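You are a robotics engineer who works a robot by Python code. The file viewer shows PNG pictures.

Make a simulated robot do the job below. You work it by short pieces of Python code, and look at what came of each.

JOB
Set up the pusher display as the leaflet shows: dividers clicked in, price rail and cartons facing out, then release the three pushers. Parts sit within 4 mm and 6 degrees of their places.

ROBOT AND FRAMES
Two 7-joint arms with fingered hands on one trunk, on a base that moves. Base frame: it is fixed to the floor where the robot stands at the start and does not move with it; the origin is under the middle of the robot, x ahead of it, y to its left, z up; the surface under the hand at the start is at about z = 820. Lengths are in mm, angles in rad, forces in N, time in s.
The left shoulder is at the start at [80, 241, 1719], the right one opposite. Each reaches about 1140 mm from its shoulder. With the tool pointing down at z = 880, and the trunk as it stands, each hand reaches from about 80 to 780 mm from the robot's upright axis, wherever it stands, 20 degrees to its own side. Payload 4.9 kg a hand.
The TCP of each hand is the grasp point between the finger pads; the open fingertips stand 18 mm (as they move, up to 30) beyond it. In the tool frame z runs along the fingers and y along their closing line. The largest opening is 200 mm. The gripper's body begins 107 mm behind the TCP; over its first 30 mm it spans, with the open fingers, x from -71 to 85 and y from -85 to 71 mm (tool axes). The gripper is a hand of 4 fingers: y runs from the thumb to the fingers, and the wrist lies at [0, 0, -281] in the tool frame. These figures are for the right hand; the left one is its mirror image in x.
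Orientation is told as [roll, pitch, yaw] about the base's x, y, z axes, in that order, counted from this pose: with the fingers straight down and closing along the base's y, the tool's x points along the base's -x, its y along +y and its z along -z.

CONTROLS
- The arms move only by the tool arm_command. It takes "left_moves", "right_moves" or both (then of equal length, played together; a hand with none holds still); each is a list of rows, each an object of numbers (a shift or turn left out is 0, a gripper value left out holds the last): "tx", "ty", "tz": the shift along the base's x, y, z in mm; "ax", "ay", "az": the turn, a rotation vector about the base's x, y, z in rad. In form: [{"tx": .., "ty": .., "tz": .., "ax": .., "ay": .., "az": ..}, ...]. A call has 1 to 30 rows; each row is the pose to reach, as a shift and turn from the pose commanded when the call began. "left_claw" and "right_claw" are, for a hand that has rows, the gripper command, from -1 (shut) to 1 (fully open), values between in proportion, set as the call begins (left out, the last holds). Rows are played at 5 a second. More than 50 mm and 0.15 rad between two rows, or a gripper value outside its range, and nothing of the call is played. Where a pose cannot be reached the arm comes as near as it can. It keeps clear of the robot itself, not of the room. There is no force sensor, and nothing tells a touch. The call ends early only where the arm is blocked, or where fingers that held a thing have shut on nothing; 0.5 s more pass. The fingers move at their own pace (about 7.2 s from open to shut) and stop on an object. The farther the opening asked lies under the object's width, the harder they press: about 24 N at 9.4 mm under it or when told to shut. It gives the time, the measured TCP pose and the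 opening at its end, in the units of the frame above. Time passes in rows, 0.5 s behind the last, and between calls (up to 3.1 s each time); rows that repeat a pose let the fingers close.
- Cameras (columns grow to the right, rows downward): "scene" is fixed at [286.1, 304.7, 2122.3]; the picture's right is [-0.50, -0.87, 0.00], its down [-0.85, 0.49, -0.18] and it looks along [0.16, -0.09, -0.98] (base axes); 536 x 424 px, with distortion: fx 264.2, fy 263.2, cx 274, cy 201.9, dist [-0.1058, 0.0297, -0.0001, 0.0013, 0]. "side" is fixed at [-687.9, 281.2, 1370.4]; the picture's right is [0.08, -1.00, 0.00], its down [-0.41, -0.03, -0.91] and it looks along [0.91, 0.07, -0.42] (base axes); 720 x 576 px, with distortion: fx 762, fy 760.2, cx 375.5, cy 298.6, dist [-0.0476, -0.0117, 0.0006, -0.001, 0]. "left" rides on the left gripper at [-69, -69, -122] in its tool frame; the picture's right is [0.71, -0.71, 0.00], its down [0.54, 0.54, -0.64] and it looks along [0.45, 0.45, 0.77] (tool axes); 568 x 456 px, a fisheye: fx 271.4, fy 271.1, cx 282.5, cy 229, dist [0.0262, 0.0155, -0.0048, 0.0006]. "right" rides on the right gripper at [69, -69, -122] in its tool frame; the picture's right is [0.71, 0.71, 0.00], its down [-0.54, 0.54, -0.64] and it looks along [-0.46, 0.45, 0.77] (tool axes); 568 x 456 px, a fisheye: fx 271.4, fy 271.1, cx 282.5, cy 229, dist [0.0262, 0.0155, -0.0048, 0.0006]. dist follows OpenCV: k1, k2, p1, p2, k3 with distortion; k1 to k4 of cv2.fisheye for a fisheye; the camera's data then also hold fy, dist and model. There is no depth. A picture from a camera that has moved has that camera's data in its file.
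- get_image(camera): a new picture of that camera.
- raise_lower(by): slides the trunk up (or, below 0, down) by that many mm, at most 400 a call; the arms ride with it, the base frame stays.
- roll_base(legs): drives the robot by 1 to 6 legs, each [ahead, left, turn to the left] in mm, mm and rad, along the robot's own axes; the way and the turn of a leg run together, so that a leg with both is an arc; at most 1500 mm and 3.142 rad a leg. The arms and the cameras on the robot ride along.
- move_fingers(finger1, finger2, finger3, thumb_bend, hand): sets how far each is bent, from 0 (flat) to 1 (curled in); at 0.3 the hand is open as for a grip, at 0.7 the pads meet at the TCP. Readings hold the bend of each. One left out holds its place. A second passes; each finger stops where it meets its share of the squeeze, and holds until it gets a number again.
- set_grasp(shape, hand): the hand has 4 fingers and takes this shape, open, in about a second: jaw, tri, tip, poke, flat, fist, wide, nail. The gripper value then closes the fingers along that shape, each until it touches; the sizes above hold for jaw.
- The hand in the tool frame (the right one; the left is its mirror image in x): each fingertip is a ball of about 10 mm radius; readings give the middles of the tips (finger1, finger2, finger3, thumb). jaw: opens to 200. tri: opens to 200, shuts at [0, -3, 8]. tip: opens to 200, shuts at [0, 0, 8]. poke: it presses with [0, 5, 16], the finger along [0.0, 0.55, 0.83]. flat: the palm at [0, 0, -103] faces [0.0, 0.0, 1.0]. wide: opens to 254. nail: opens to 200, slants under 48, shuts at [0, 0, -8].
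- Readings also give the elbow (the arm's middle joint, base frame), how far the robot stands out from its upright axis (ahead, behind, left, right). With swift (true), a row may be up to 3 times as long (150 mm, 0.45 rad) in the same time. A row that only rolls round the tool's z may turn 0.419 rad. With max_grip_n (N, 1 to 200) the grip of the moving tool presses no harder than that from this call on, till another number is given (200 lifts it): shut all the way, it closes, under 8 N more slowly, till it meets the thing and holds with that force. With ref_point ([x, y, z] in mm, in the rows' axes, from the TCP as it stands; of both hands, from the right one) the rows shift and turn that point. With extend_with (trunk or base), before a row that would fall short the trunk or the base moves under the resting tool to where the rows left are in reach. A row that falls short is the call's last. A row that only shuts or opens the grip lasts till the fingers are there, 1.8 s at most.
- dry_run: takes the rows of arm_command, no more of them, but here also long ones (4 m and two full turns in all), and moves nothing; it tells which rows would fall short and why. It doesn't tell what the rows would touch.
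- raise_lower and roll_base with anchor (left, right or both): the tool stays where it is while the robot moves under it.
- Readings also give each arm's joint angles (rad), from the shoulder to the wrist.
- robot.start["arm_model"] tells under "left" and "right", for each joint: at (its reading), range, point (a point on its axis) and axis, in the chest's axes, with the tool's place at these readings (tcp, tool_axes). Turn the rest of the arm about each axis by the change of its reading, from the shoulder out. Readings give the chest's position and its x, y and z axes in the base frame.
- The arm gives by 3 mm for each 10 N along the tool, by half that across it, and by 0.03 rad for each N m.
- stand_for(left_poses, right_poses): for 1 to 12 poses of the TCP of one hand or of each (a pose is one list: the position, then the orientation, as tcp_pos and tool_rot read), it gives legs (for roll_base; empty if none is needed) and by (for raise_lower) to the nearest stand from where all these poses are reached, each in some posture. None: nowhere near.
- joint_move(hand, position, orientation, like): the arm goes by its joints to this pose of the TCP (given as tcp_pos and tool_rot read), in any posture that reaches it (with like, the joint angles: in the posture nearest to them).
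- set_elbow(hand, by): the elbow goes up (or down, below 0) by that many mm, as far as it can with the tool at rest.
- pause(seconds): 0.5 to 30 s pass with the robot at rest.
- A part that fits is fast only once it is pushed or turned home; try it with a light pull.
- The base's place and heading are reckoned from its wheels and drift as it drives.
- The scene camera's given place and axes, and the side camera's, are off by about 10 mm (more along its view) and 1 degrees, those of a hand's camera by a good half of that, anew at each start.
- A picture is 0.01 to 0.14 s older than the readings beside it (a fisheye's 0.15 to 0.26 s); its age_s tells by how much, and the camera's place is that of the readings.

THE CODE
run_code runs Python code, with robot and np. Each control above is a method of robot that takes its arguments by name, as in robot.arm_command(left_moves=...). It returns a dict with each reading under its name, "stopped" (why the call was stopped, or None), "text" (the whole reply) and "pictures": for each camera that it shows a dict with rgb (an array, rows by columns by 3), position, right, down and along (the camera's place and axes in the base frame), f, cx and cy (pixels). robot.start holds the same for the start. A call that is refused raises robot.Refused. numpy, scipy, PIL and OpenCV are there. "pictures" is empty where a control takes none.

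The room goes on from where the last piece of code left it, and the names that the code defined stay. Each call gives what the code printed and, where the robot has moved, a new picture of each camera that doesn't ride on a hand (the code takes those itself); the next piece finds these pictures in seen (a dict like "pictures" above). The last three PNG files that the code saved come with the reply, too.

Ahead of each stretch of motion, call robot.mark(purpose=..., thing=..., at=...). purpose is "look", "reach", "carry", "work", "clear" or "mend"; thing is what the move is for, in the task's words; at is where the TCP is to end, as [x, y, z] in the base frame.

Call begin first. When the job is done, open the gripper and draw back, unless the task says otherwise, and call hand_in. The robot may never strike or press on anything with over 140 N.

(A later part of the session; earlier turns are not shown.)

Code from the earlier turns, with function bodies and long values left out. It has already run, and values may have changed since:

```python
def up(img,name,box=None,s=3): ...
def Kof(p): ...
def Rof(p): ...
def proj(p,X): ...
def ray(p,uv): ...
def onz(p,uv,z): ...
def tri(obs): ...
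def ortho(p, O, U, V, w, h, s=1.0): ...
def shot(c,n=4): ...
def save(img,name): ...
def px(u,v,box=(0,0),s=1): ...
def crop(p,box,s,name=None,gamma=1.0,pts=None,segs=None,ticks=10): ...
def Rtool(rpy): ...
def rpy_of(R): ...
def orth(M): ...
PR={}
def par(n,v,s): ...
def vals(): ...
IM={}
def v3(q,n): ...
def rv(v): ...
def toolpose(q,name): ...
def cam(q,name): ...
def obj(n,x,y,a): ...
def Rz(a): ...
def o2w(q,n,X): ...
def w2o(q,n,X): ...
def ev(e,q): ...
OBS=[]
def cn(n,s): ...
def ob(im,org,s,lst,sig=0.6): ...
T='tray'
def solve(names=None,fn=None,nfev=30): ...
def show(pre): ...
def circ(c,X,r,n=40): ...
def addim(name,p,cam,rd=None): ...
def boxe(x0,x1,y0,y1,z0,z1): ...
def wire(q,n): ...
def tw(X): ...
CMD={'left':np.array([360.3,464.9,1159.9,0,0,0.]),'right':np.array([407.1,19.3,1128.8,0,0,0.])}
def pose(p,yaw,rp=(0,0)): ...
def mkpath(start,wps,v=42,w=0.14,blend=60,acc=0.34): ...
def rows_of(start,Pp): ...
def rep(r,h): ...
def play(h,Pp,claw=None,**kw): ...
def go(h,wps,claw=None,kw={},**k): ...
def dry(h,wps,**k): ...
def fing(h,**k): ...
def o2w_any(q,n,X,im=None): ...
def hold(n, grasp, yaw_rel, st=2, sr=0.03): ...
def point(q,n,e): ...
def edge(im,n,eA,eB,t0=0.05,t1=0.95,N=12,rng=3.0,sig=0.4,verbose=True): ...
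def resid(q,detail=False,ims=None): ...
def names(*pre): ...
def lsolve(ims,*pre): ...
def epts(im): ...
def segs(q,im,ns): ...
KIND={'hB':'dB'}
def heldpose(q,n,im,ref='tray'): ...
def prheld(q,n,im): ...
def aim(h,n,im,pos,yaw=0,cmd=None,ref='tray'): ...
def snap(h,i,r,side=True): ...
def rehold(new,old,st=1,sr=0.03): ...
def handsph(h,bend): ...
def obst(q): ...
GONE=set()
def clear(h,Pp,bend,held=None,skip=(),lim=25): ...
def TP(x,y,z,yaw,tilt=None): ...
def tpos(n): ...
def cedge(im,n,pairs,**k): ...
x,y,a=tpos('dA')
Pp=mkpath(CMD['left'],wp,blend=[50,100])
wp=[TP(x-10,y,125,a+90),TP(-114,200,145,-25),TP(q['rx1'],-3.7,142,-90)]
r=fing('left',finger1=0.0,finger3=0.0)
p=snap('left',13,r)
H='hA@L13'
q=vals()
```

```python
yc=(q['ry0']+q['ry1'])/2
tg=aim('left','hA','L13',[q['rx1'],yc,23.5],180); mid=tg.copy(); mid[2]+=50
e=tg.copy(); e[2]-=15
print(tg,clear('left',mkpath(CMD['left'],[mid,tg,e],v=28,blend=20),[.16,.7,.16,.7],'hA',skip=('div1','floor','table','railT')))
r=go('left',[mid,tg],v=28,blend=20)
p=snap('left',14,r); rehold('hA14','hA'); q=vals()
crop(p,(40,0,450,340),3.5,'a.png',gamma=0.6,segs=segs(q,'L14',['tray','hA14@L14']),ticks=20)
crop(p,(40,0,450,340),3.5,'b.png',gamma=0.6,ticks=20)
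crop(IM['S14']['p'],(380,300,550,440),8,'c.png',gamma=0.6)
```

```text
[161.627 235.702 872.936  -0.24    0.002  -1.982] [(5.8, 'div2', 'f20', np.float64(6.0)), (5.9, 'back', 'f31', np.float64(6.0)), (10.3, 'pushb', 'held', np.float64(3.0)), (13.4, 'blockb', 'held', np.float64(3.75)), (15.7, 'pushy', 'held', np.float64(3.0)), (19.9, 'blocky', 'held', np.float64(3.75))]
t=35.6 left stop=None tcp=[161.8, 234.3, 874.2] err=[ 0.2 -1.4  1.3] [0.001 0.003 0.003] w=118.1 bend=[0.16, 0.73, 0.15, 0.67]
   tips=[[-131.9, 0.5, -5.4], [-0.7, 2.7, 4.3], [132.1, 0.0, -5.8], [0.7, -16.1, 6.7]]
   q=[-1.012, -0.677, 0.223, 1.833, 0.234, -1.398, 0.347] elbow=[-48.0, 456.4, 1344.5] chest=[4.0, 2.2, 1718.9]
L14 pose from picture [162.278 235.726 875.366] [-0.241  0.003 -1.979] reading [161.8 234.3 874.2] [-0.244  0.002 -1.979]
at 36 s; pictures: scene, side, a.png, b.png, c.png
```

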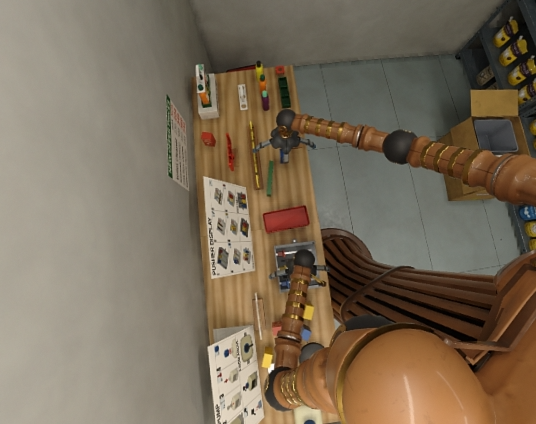

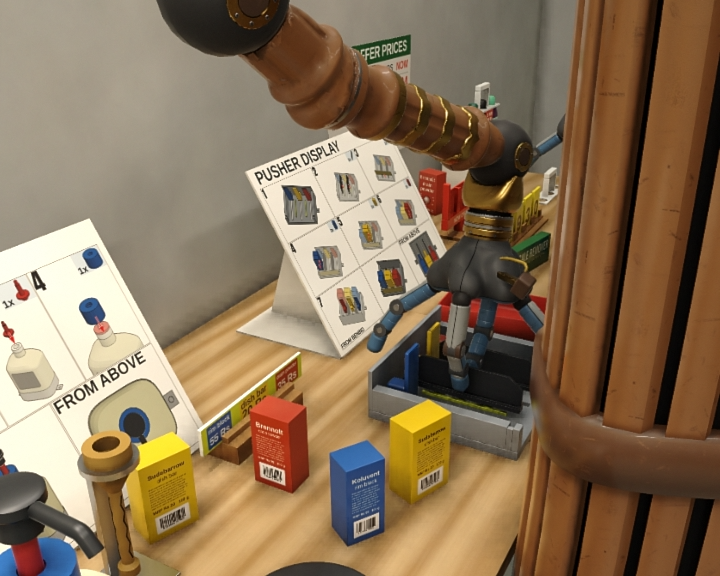

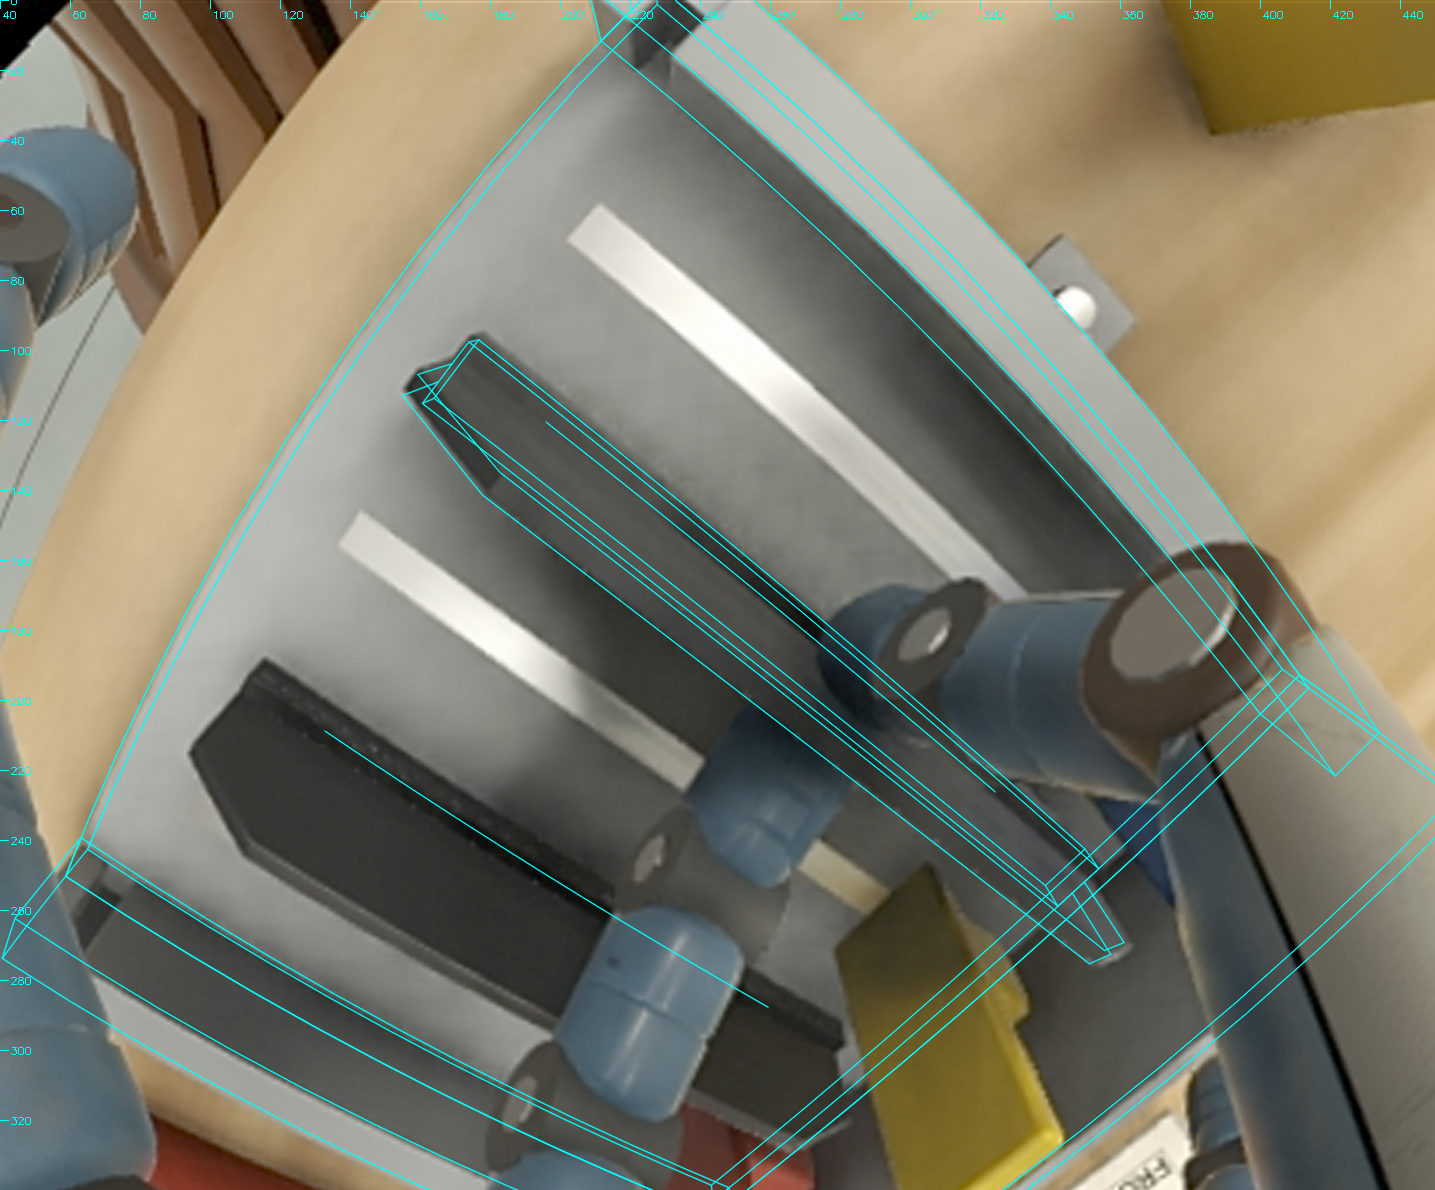

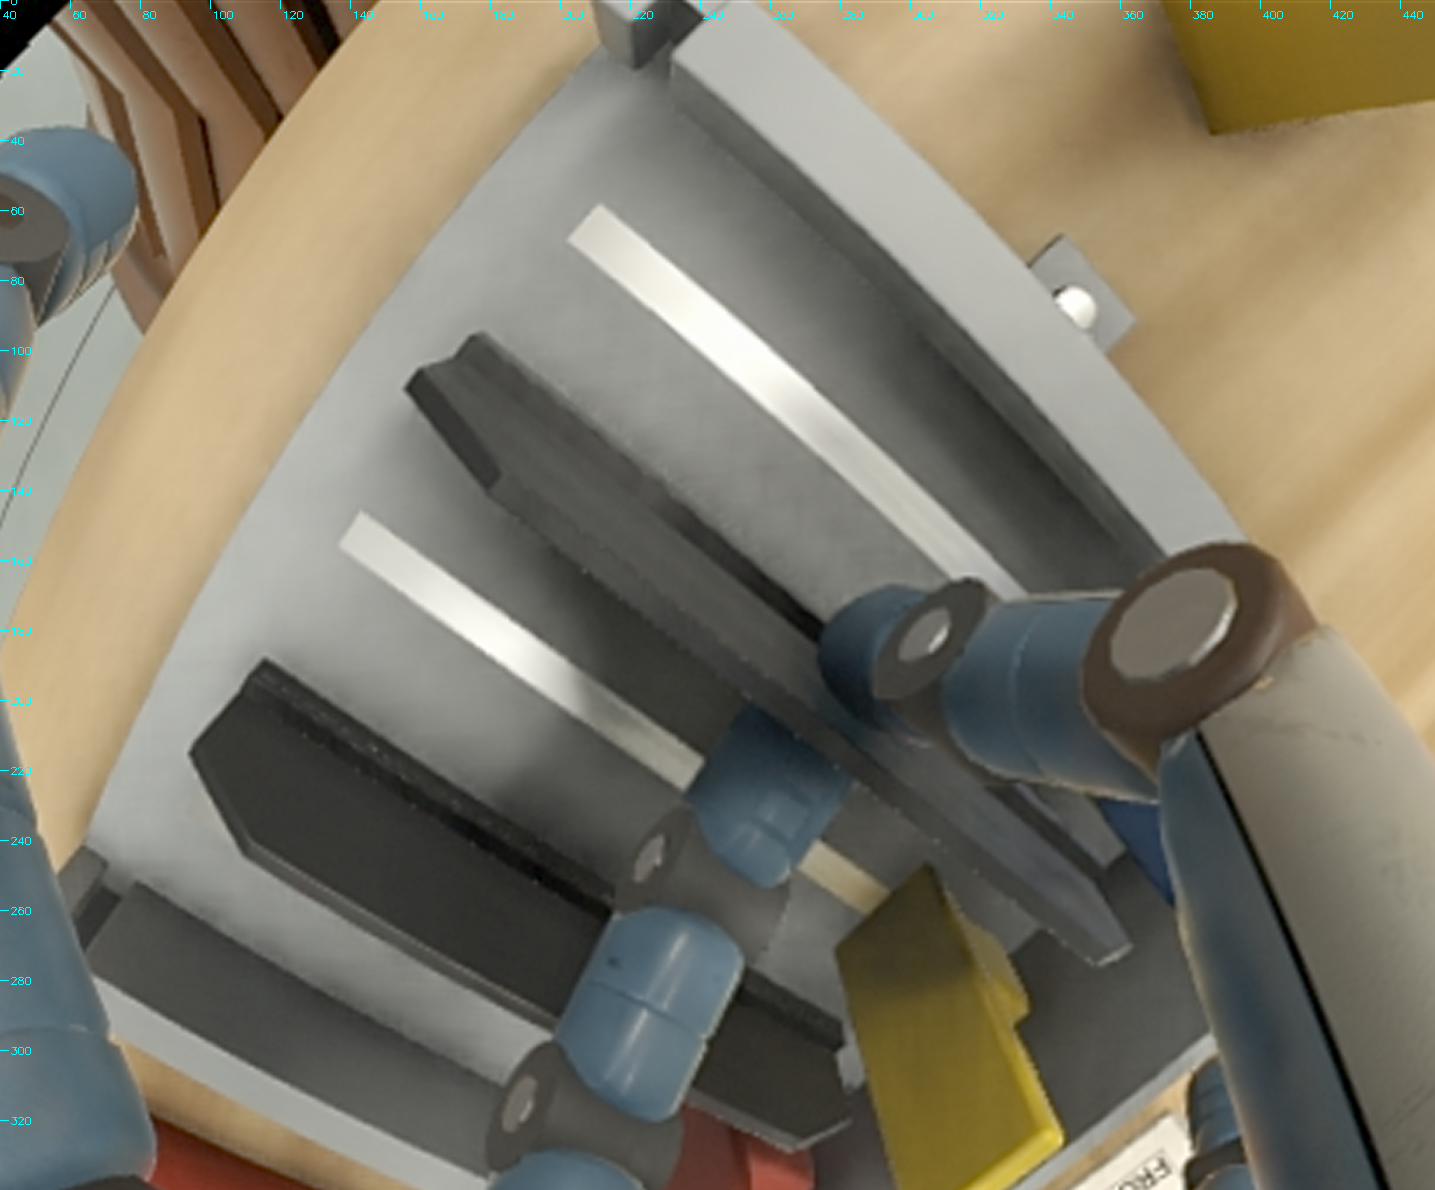

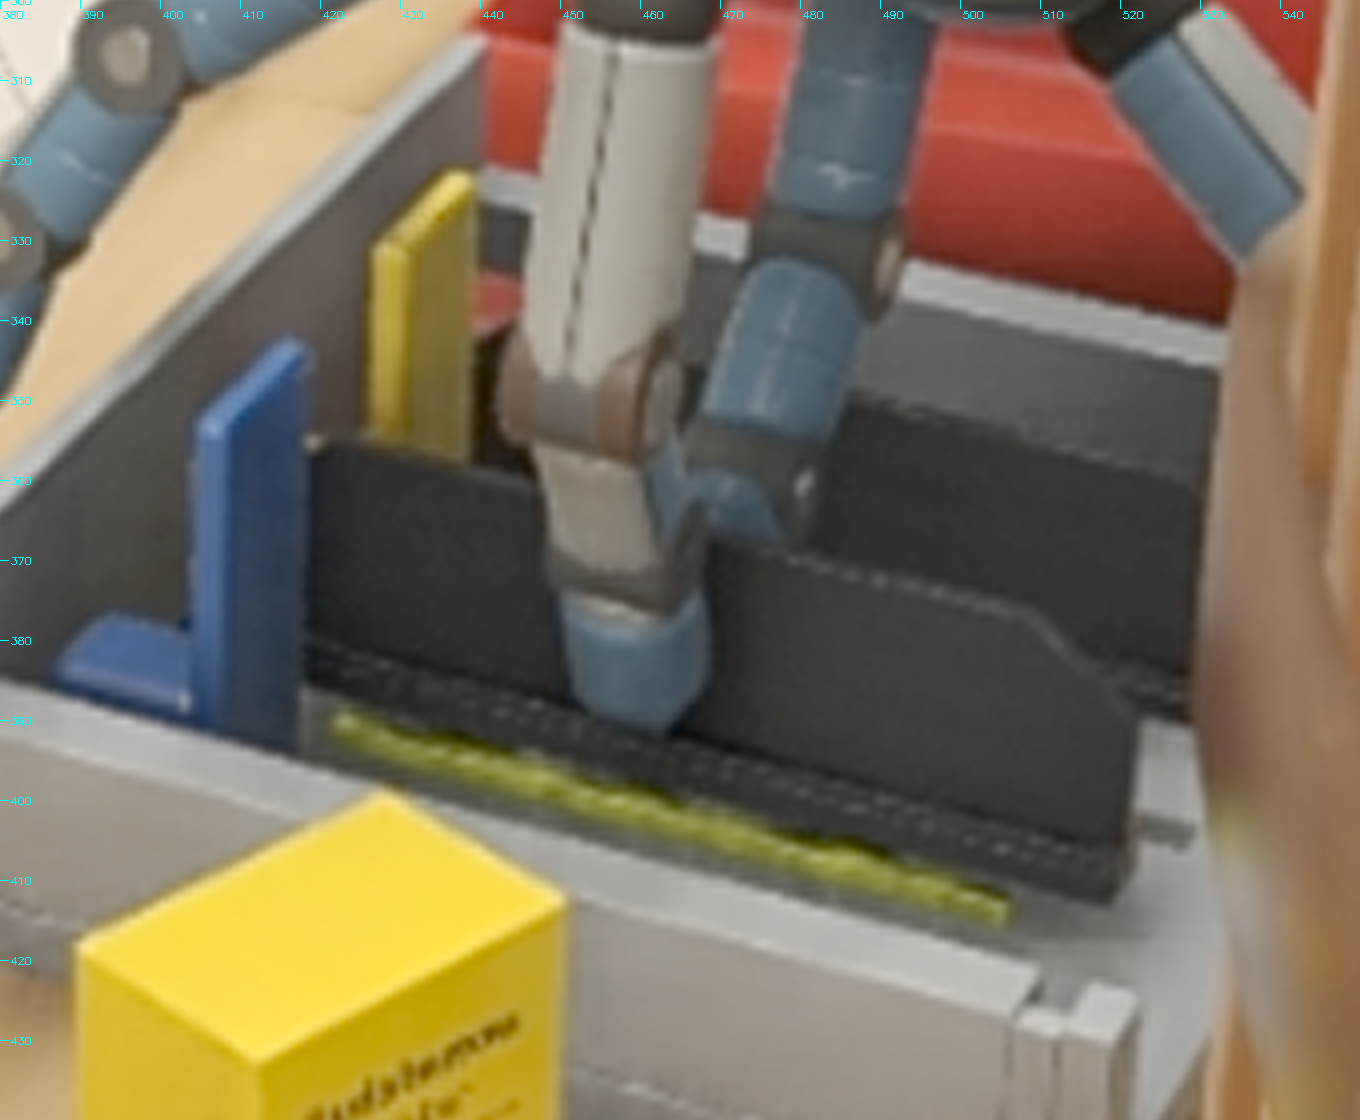

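```python
H='hA14@L14'
for k_,v,s_ in [('lbx',-71,3),('lyx',-3.5,3),('lrx',68,3),('lw',3.5,1),('ly',-80,5)]: par(k_,v,s_)
ob('L14',(40,0),3.5,[(T,'lbx-lw,ly,hb',600,203),(T,'lbx+lw,ly,hb',566,240),(T,'lyx-lw,ly,hb',361,510),(T,'lyx+lw,ly,hb',337,545),(T,'-W+ts,sy0,hb',636,69),(T,'W-ts,-D,hb',85,845),(T,'W-ts,sy1,hb',136,881),(H,'-dt,dl,de',403,389),(H,'dt,dl,de',418,370),(H,'df,dl,0',482,331),(H,'-dt,dl-dc,dh',485,491),(H,'dt,dl-dc,dh',502,470),(H,'df,-dl,dfh',1108,867),(H,'dt,-dl,de',1132,944),(H,'-dt,-dl+dc2,dh',1098,966)])
OBS.pop(-8)
ob('L13',(60,0),3.5,[(T,'lbx-lw,ly,hb',634,173),(T,'lbx+lw,ly,hb',611,197)])
ob('R5',(130,0),6,[(T,'lrx+lw,ly,hb',1056,300),(T,'lrx-lw,ly,hb',1096,341)])
ob('R6',(90,0),3.5,[(T,'lrx+lw,ly,hb',799,213),(T,'lrx-lw,ly,hb',830,246)]);ob('R7',(90,0),3.5,[(T,'lrx+lw,ly,hb',836,233),(T,'lrx-lw,ly,hb',870,269)])
ob('S14',(380,300),8,[(H,'-dt,dl-dc,dh',1031,608),(H,'df,dl,0',1113,906)],.5)
lsolve(['L14','S14'],'L14_','hA14_','lbx','lyx','lw','ly')
edge('L14',H,'df,-dl,0','df,dl,0',0.55,0.97,rng=2); edge('L14',H,'-dt,-dl,dh','-dt,dl,dh',0.55,0.75,rng=2,N=6)
edge('L14',T,'-W,-D,hb','W,-D,hb',0.1,0.9); edge('L14',T,'-W+ts,-D,hs','-W+ts,D,hs',0.1,0.65);edge('L14',T,'-W,-D,hs','-W,D,hs',0.1,0.65);edge('L14',T,'W-ts,-D,hs','W-ts,D,hs',0.15,0.55);edge('L14',T,'W-ts,-D,hb','W-ts,D,hb',0.1,0.55)
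print(solve()); resid(vals(),True,['L14','S14']); show(['hA14_','L14_','z0','tray_','rx1','rx2','hb','lbx','lyx','lrx','lw','ly']); q=vals(); prheld(q,'hA14','L14');prheld(q,'hB8','R8'); print(toolpose(q,'L14')[0]-CMD['left'][:3])
```

```text
L14 rms 0.34 []
S14 rms 0.9 [('hA14@L14', '-dt,dl-dc,dh', array([ 1.8, -0.1]))]
L14_t0=-0.5±0.3; L14_r0=-0.00°±0.11; L14_t1=-0.6±0.2; L14_r1=0.02°±0.11; L14_t2=-0.9±0.4; L14_r2=-0.12°±0.09; hA14_t0=0.1±0.1; hA14_r0=-12.81°±0.43; hA14_t1=-7.8±0.2; hA14_r1=0.15°±0.23; hA14_t2=-3.1±0.3; hA14_r2=-0.22°±0.14; lbx=-71.4±0.4; lyx=-3.5±0.4; lw=4.1±0.2; ly=-80.9±0.3
L14 hA14@L14 df,-dl,0 | df,dl,0 7 [-0.3 -0.2 -1.6 -0.1  0.3  0.3  0.3]
L14 hA14@L14 -dt,-dl,dh | -dt,dl,dh 6 [-0.8 -0.6 -0.8 -0.1 -0.4 -0.2]
L14 tray -W,-D,hb | W,-D,hb 12 [-0.1 -0.5 -0.4 -0.3 -0.5 -0.3 -0.1 -0.1 -0.1 -0.   0.1 -0. ]
L14 tray -W+ts,-D,hs | -W+ts,D,hs 11 [-0.   0.1 -0.   0.1 -0.  -0.  -0.  -0.   0.2 -0.  -0.1]
L14 tray -W,-D,hs | -W,D,hs 12 [-0.   0.2  0.4  0.2 -0.1 -0.1 -0.  -0.1 -0.  -0.  -0.   0.3]
L14 tray W-ts,-D,hs | W-ts,D,hs 12 [ 0.1  0.2  0.1  0.1 -0.  -0.  -0.1 -0.1 -0.2 -0.2 -0.2 -0.2]
L14 tray W-ts,-D,hb | W-ts,D,hb 12 [-0.  -0.1 -0.2 -0.2 -0.2 -0.2 -0.1 -0.3 -0.3 -0.3 -0.4 -0.4]
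169.30156641550258
L14 rms 0.33 []
L14 edges rms 0.26 []
S14 rms 0.9 [('hA14@L14', '-dt,dl-dc,dh', array([ 1.8, -0.1]))]
z0=819.3±0.5; tray_x=194.1±0.3; tray_y=222.8±0.3; tray_a=-23.21°±0.07; hb=11.8±0.3; rx1=-40.8±0.2; rx2=33.9±0.2; L14_t0=-0.4±0.3; L14_r0=-0.00°±0.11; L14_t1=-0.5±0.3; L14_r1=-0.00°±0.10; L14_t2=-0.6±0.4; L14_r2=-0.09°±0.08; hA14_t0=0.0±0.3; hA14_r0=-12.71°±0.32; hA14_t1=-7.6±0.3; hA14_r1=0.27°±0.27; hA14_t2=-2.9±0.5; hA14_r2=-0.21°±0.15; lbx=-71.5±0.3; lyx=-3.5±0.3; lrx=68.0±0.2; lw=4.2±0.1; ly=-81.1±0.2
hA14 in tray [-41.85  -2.78  25.01] [ -0.44  -1.19 179.92]
hB8 in tray [34.22 -3.85 11.79] [ 0.   -0.58 -0.15]
[ 0.01  -1.201  1.291]
at 36 s; pictures: none, as the robot has not moved
```

```python
yc=(q['ry0']+q['ry1'])/2
a=aim('left','hA14','L14',[q['rx1'],yc,20.8],180); b=a.copy(); b[2]-=15; c_=b.copy(); c_[2]+=8.5
robot.mark(purpose='work',thing='divider',at=list(b[:3]))
Pp=np.array([(CMD['left']+a)/2,a,a+(b-a)*0.15,a+(b-a)*0.4,a+(b-a)*0.65,a+(b-a)*0.85,b,b,b,(b+c_)/2,c_])
r=play('left',Pp)
p=snap('left',15,r); rehold('hA15','hA14',2,0.1); q=vals()
crop(p,(40,0,450,340),3.5,'a.png',gamma=0.6,segs=segs(q,'L15',['tray','hA15@L15']),ticks=20)
crop(p,(40,0,450,340),3.5,'b.png',gamma=0.6,ticks=20)
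crop(IM['S15']['p'],(380,300,550,440),8,'c.png',gamma=0.6)
```

```text
t=38.3 left stop=None tcp=[159.0, 233.6, 861.1] err=[-2.7 -1.2 -1.3] [-0.003  0.004  0.001] w=124.4 bend=[0.11, 0.71, 0.01, 0.7]
   tips=[[-138.5, 0.3, -9.5], [-0.4, 7.9, 5.7], [139.9, -0.3, -9.9], [-0.1, -11.8, 9.7]]
   q=[-1.016, -0.679, 0.218, 1.803, 0.239, -1.342, 0.344] elbow=[-43.8, 456.9, 1347.1] chest=[4.4, 3.3, 1719.5]
L15 pose from picture [159.688 234.954 861.626] [-0.221 -0.012 -1.98 ] reading [159.  233.6 861.1] [-0.222 -0.01  -1.979]
at 38 s; pictures: scene, side, a.png, b.png, c.png
```

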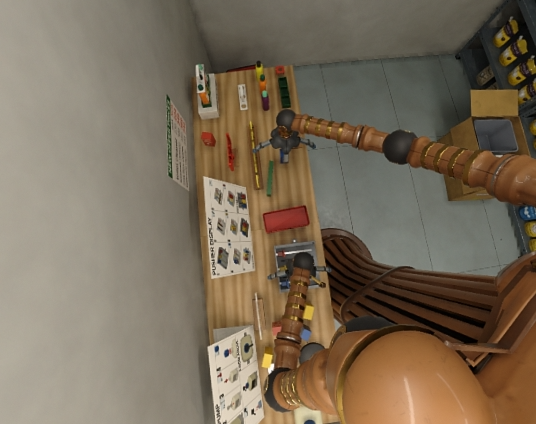

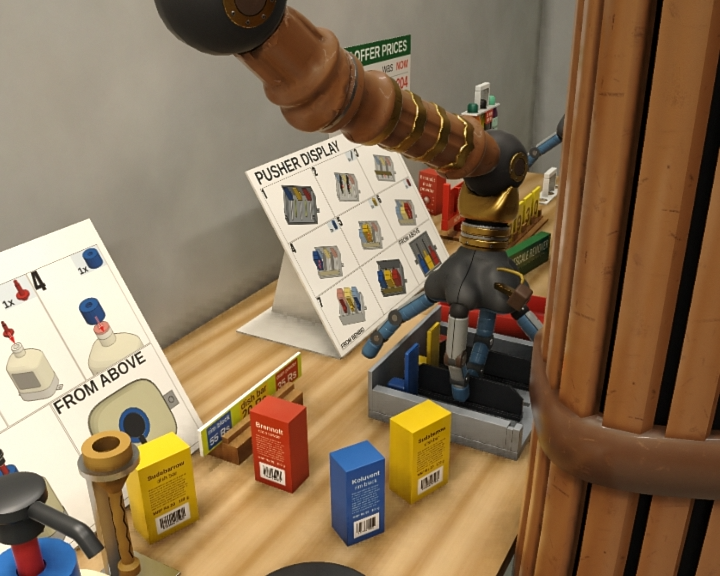

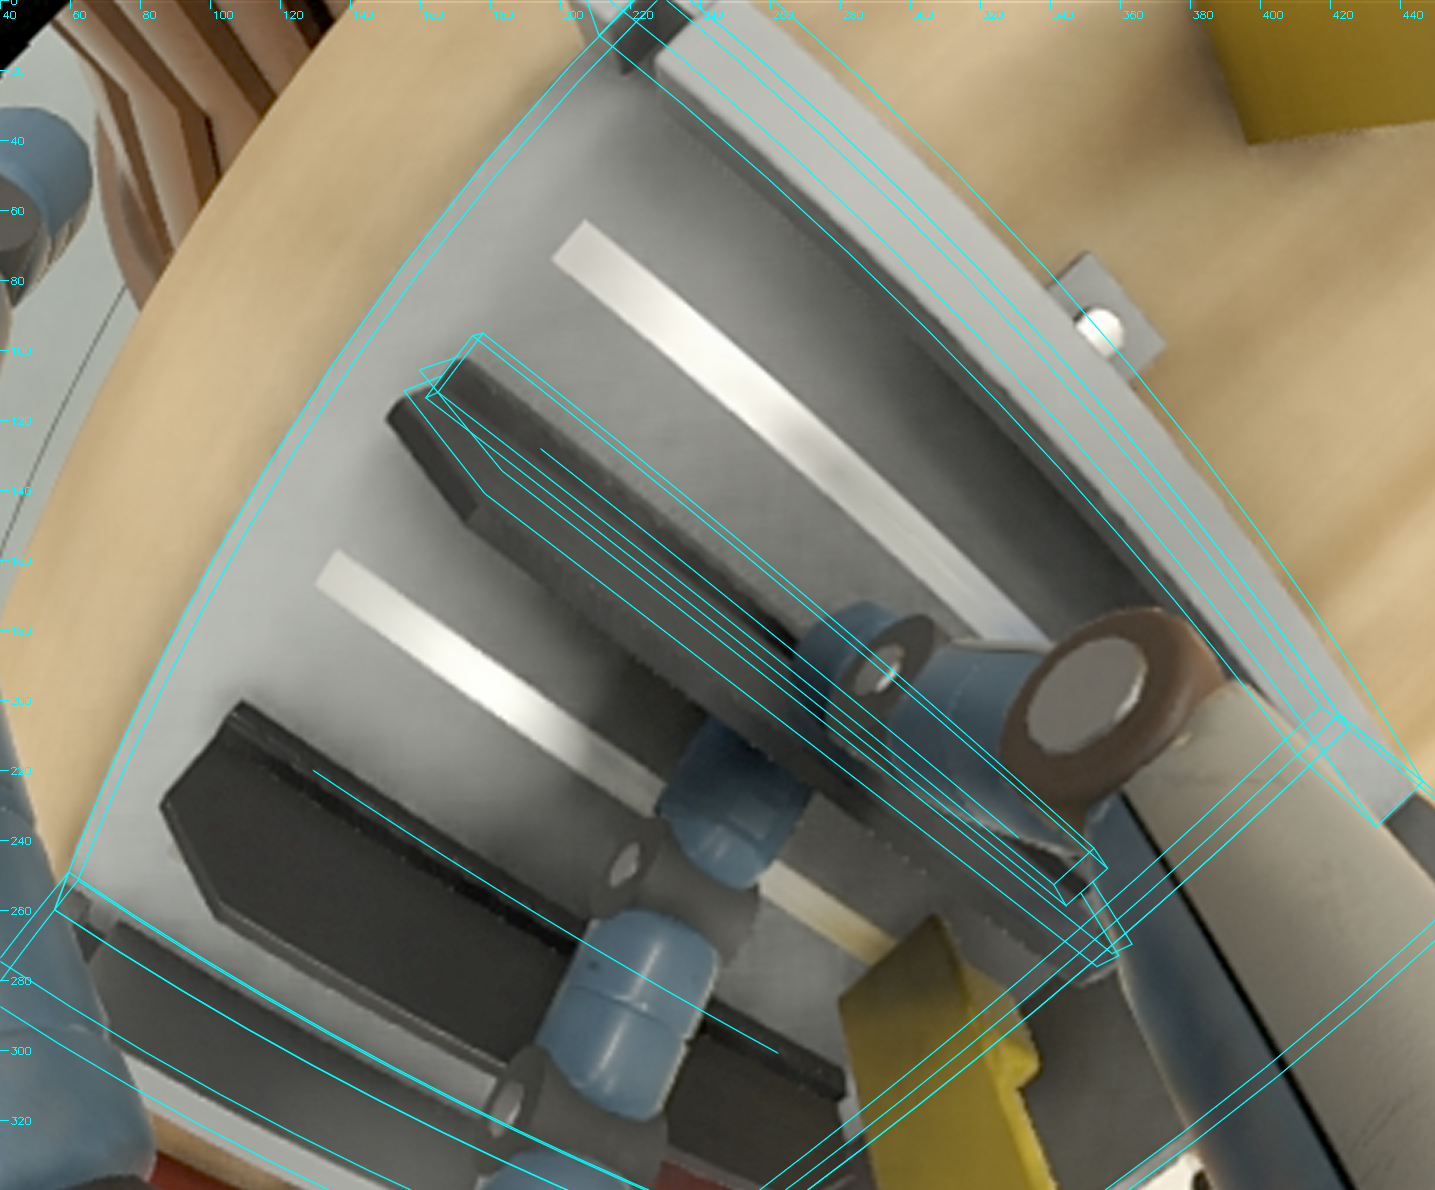

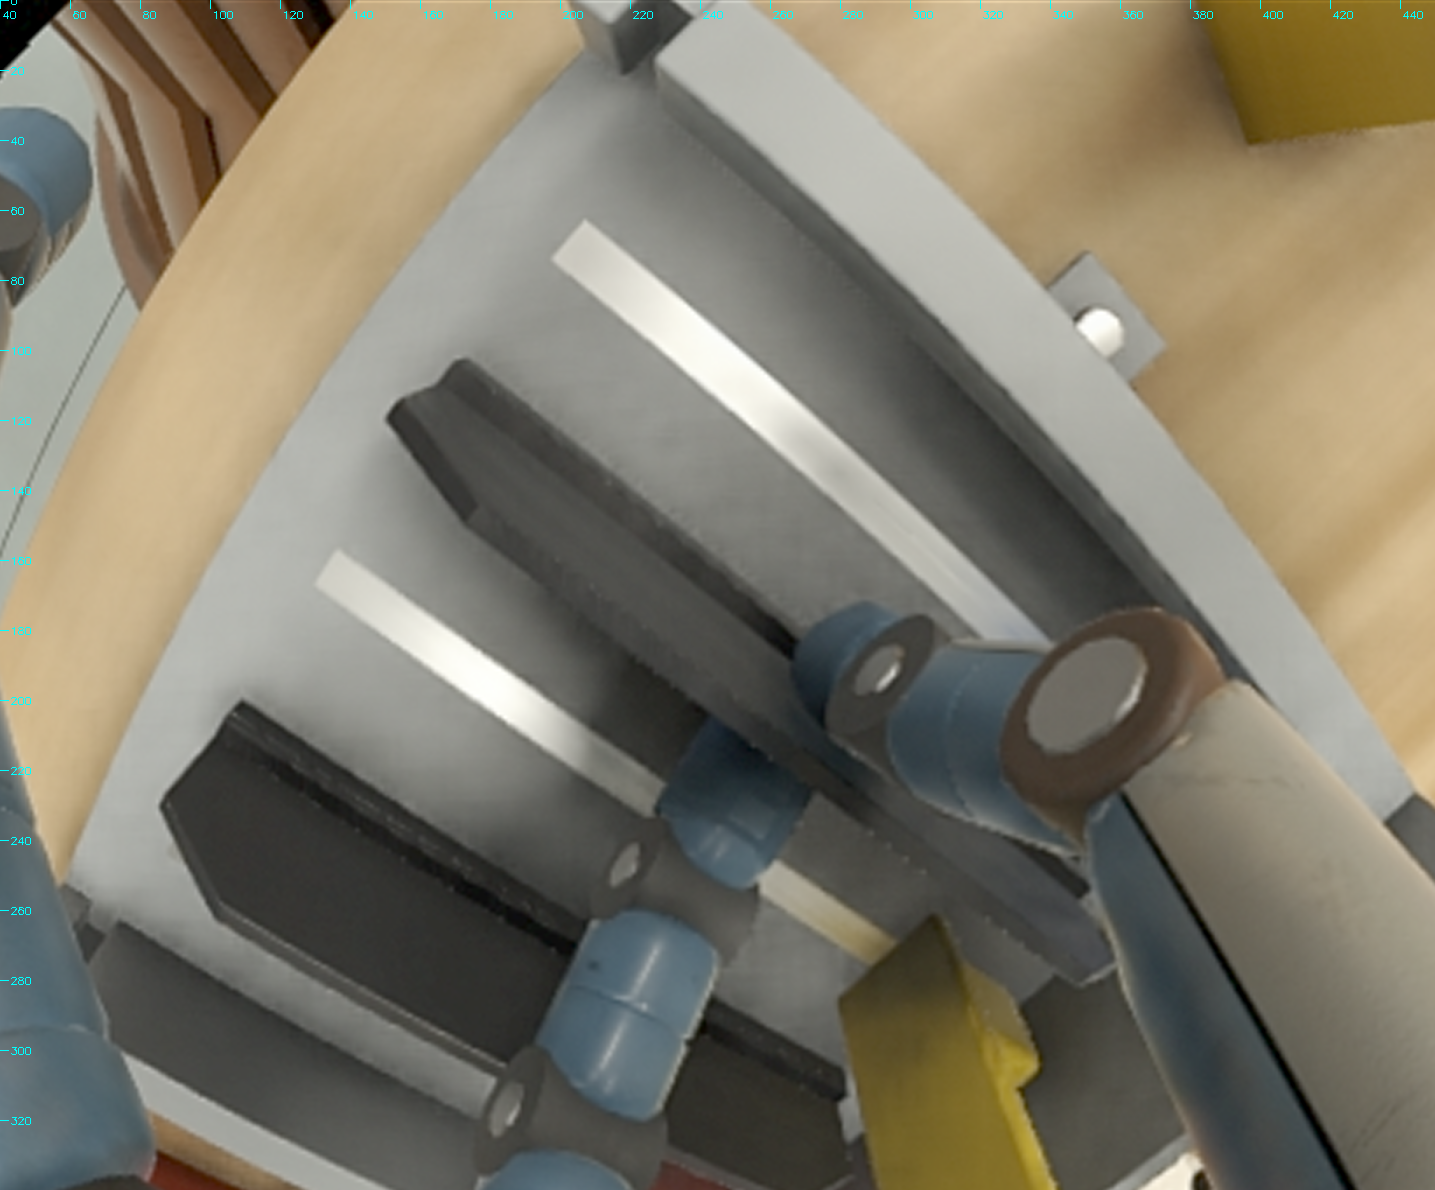

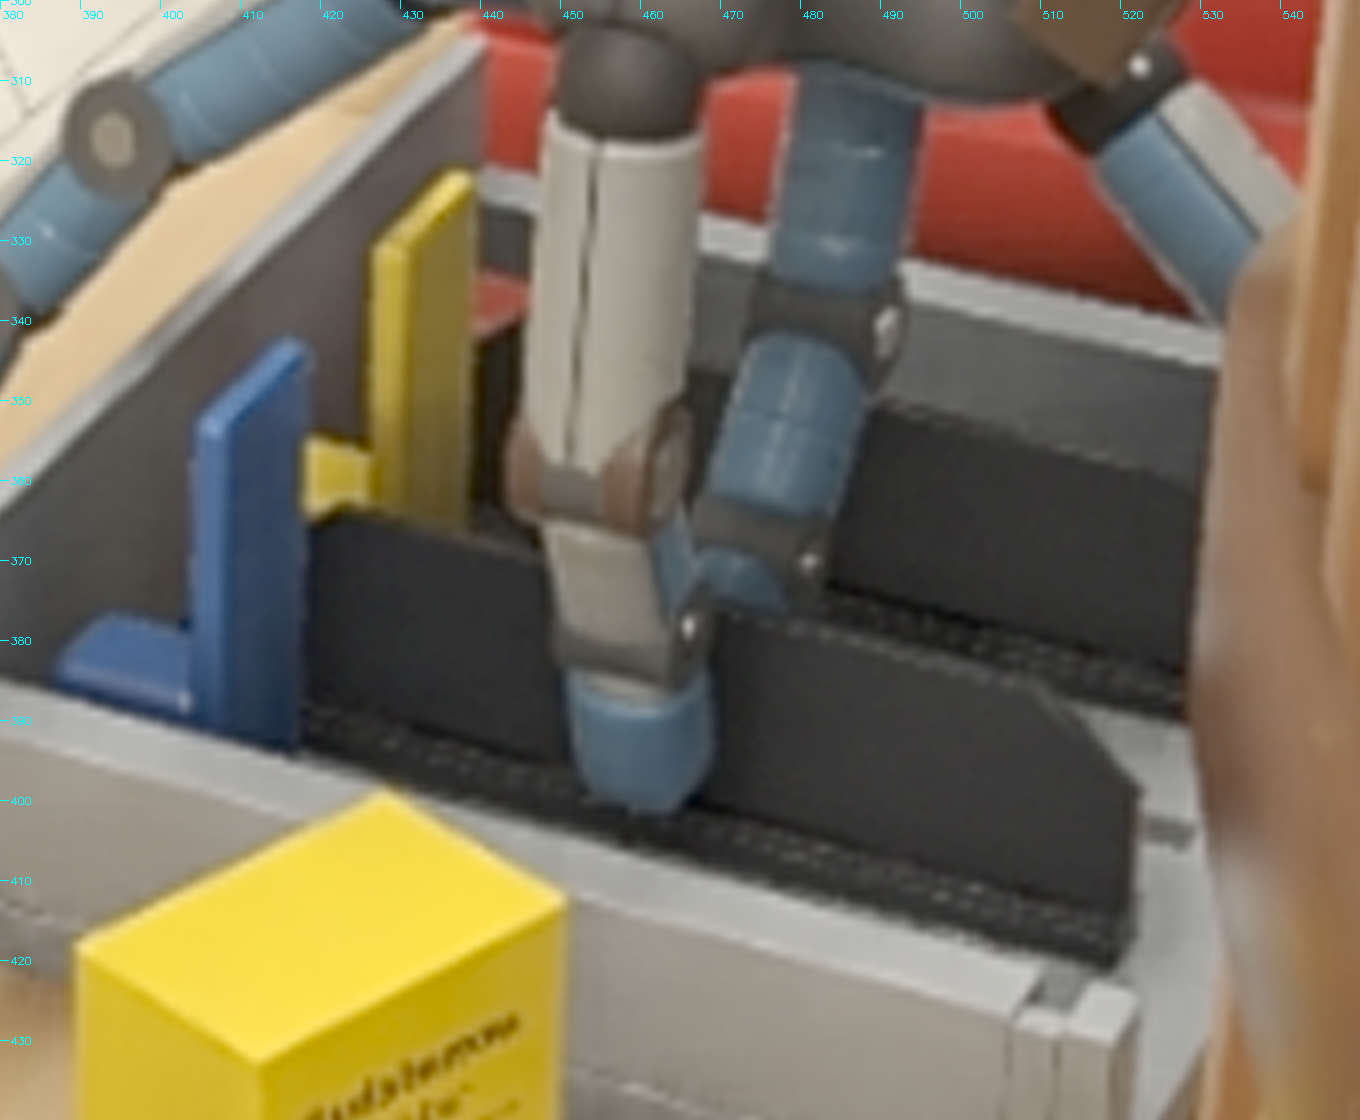

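```python
H='hA15@L15'
ob('L15',(40,0),3.5,[(T,'lbx-lw,ly,hb',585,219),(T,'lbx+lw,ly,hb',551,258),(T,'lyx-lw,ly,hb',338,548),(T,'lyx+lw,ly,hb',314,584),(T,'-W+ts,sy0,hb',622,76),(T,'W-ts,sy1,hb',121,921),(T,'-W,D-tb,hs',1417,794),(H,'-dt,dl,de',385,419),(H,'dt,dl,de',400,399),(H,'df,dl,0',467,358),(H,'dt,dl-dc,dh',480,501),(H,'df,-dl,dfh',1092,886),(H,'-dt,-dl+dc2,dh',1081,985)])
ob('S15',(380,300),8,[(H,'-dt,dl-dc,dh',1041,679),(H,'df,dl,0',1115,971),(H,'-dt,dl,de',1143,789)],.5)
lsolve(['L15','S15'],'L15_','hA15_')
edge('L15',H,'df,-dl,0','df,dl,0',0.55,0.97,rng=2); edge('L15',H,'-dt,-dl,dh','-dt,dl,dh',0.65,0.85,rng=2,N=6)
edge('L15',T,'-W,-D,hb','W,-D,hb',0.1,0.9); edge('L15',T,'-W+ts,-D,hs','-W+ts,D,hs',0.1,0.65);edge('L15',T,'-W,-D,hs','-W,D,hs',0.1,0.9);edge('L15',T,'W-ts,-D,hs','W-ts,D,hs',0.18,0.5);edge('L15',T,'W-ts,-D,hb','W-ts,D,hb',0.1,0.55)
lsolve(['L15','S15'],'L15_','hA15_'); q=vals(); prheld(q,'hA15','L15'); print(toolpose(q,'L15')[0]-CMD['left'][:3])
```

```text
L15 rms 0.34 []
S15 rms 0.16 []
L15_t0=-2.1±0.2; L15_r0=-0.00°±0.10; L15_t1=0.8±0.2; L15_r1=0.04°±0.11; L15_t2=-0.8±0.3; L15_r2=-0.07°±0.08; hA15_t0=0.3±0.2; hA15_r0=-13.26°±0.47; hA15_t1=-3.4±0.2; hA15_r1=0.44°±0.25; hA15_t2=-4.4±0.3; hA15_r2=-0.25°±0.16
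L15 hA15@L15 df,-dl,0 | df,dl,0 10 [0.1 0.1 0.2 0.3 0.3 0.3 0.4 0.4 0.5 0.5]
L15 hA15@L15 -dt,-dl,dh | -dt,dl,dh 6 [-0.9 -1.  -0.5 -0.1 -1.1 -0.8]
L15 tray -W,-D,hb | W,-D,hb 12 [-0.6 -0.1 -0.2 -0.1 -0.3  0.1  0.2  0.1  0.3  0.4  0.2  0.4]
L15 tray -W+ts,-D,hs | -W+ts,D,hs 12 [0.4 0.2 0.4 0.2 0.1 0.3 0.2 0.2 0.1 0.1 0.2 0.2]
L15 tray -W,-D,hs | -W,D,hs 11 [ 0.4  0.6  0.4  0.1  0.1  0.5  0.1  0.1  0.3  0.1 -0. ]
L15 tray W-ts,-D,hs | W-ts,D,hs 12 [ 0.1  0.1  0.1  0.1  0.1 -0.  -0.1 -0.1 -0.1 -0.1 -0.1 -0.2]
L15 tray W-ts,-D,hb | W-ts,D,hb 12 [-0.  -0.  -0.1 -0.1 -0.1 -0.2 -0.2 -0.2 -0.2 -0.2 -0.3 -0.3]
L15 rms 0.36 []
L15 edges rms 0.21 []
S15 rms 0.18 []
L15_t0=-2.2±0.1; L15_r0=-0.01°±0.10; L15_t1=0.8±0.1; L15_r1=0.03°±0.09; L15_t2=-0.7±0.2; L15_r2=-0.06°±0.06; hA15_t0=0.3±0.2; hA15_r0=-12.76°±0.25; hA15_t1=-3.3±0.2; hA15_r1=0.44°±0.24; hA15_t2=-4.4±0.3; hA15_r2=-0.24°±0.16
hA15 in tray [-41.    -4.01  11.87] [  0.17   0.04 179.94]
[-4.611  0.318 -1.715]
at 38 s; pictures: none, as the robot has not moved
```

```python
x,y,a=tpos('rail'); print(x,y,a)
bend=[.16,.668,.16,.655]
print(clear('left',CMD['left'],bend,skip=('railT',)))
m=CMD['left'].copy(); m[2]+=35
wp=[m,TP(-45,0,135,-85),TP(-165,130,150,-30),TP(x,y,150,a),TP(x,y,100,a)]
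Pp=mkpath(CMD['left'],wp,blend=[10,50,80,30]); print(len(Pp),clear('left',Pp,bend,skip=('railT',)))
print(clear('left',TP(x,y,59,a),bend))
```

```text
-199.72033040546813 210.18345140102895 -0.07852932448728034
[(4.2, 'div1', 'th2', np.float64(0.0)), (5.0, 'div2', 'f21', np.float64(0.0)), (7.5, 'back', 'f31', np.float64(0.0)), (9.5, 'floor', 'f22', np.float64(0.0)), (21.3, 'table', 'f22', np.float64(0.0)), (24.0, 'pushy', 'f30', np.float64(0.0))]
17 [(4.2, 'div1', 'th2', np.float64(0.0)), (14.2, 'back', 'f31', np.float64(0.0)), (15.3, 'div2', 'f21', np.float64(0.0)), (17.2, 'y2', 'f32', np.float64(16.0)), (23.1, 'floor', 'f22', np.float64(0.0)), (24.8, 'rail', 'f22', np.float64(16.0))]
[(6.0, 'holder', 'f22', np.float64(0.0)), (6.0, 'rail', 'f22', np.float64(0.0)), (14.7, 'y2', 'f32', np.float64(0.0))]
at 38 s; pictures: none, as the robot has not moved
```

```python
robot.mark(purpose='clear',thing='divider',at=list(wp[1][:3]))
r=fing('left',finger1=.16,finger2=.668,finger3=.16,thumb_bend=.655)
robot.mark(purpose='reach',thing='price rail',at=list(TP(x,y,59,a)[:3]))
r=play('left',Pp)
p=snap('left',16,r); q=vals()
crop(p,(40,0,520,400),3,'a.png',gamma=0.8,segs=segs(q,'L16',['rail','r1','y2']),ticks=20)
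crop(p,(40,0,520,400),3,'b.png',gamma=1,ticks=20)
```

```text
t=39.2 left stop=None tcp=[160.4, 232.6, 863.3] err=[-1.3 -2.2  0.9] [-0.006  0.001  0.   ] w=118.3 bend=[0.16, 0.66, 0.16, 0.65]
   tips=[[-131.6, 0.6, -4.7], [0.2, 18.3, 7.7], [131.6, 0.6, -3.1], [-0.1, -22.7, 8.0]]
   q=[-1.016, -0.681, 0.22, 1.81, 0.239, -1.344, 0.344] elbow=[-44.5, 459.3, 1346.6] chest=[4.2, 0.8, 1718.9]
t=43.0 left stop=None tcp=[92.1, 493.2, 921.5] err=[-1.3 -1.5  2.2] [-0.    -0.001 -0.003] w=118.2 bend=[0.16, 0.66, 0.16, 0.65]
   tips=[[-131.6, 0.6, -4.7], [-0.2, 19.6, 8.5], [131.6, 0.6, -3.1], [0.1, -22.1, 8.3]]
   q=[-0.23, -0.892, 0.581, 1.881, 0.494, -1.124, 0.773] elbow=[-232.3, 339.4, 1412.2] chest=[2.5, 2.2, 1719.2]
L16 pose from picture [ 94.455 493.238 920.171] [ 0.001 -0.001 -0.411] reading [ 92.1 493.2 921.5] [-0.    -0.001 -0.41 ]
at 43 s; pictures: scene, side, a.png, b.png
```

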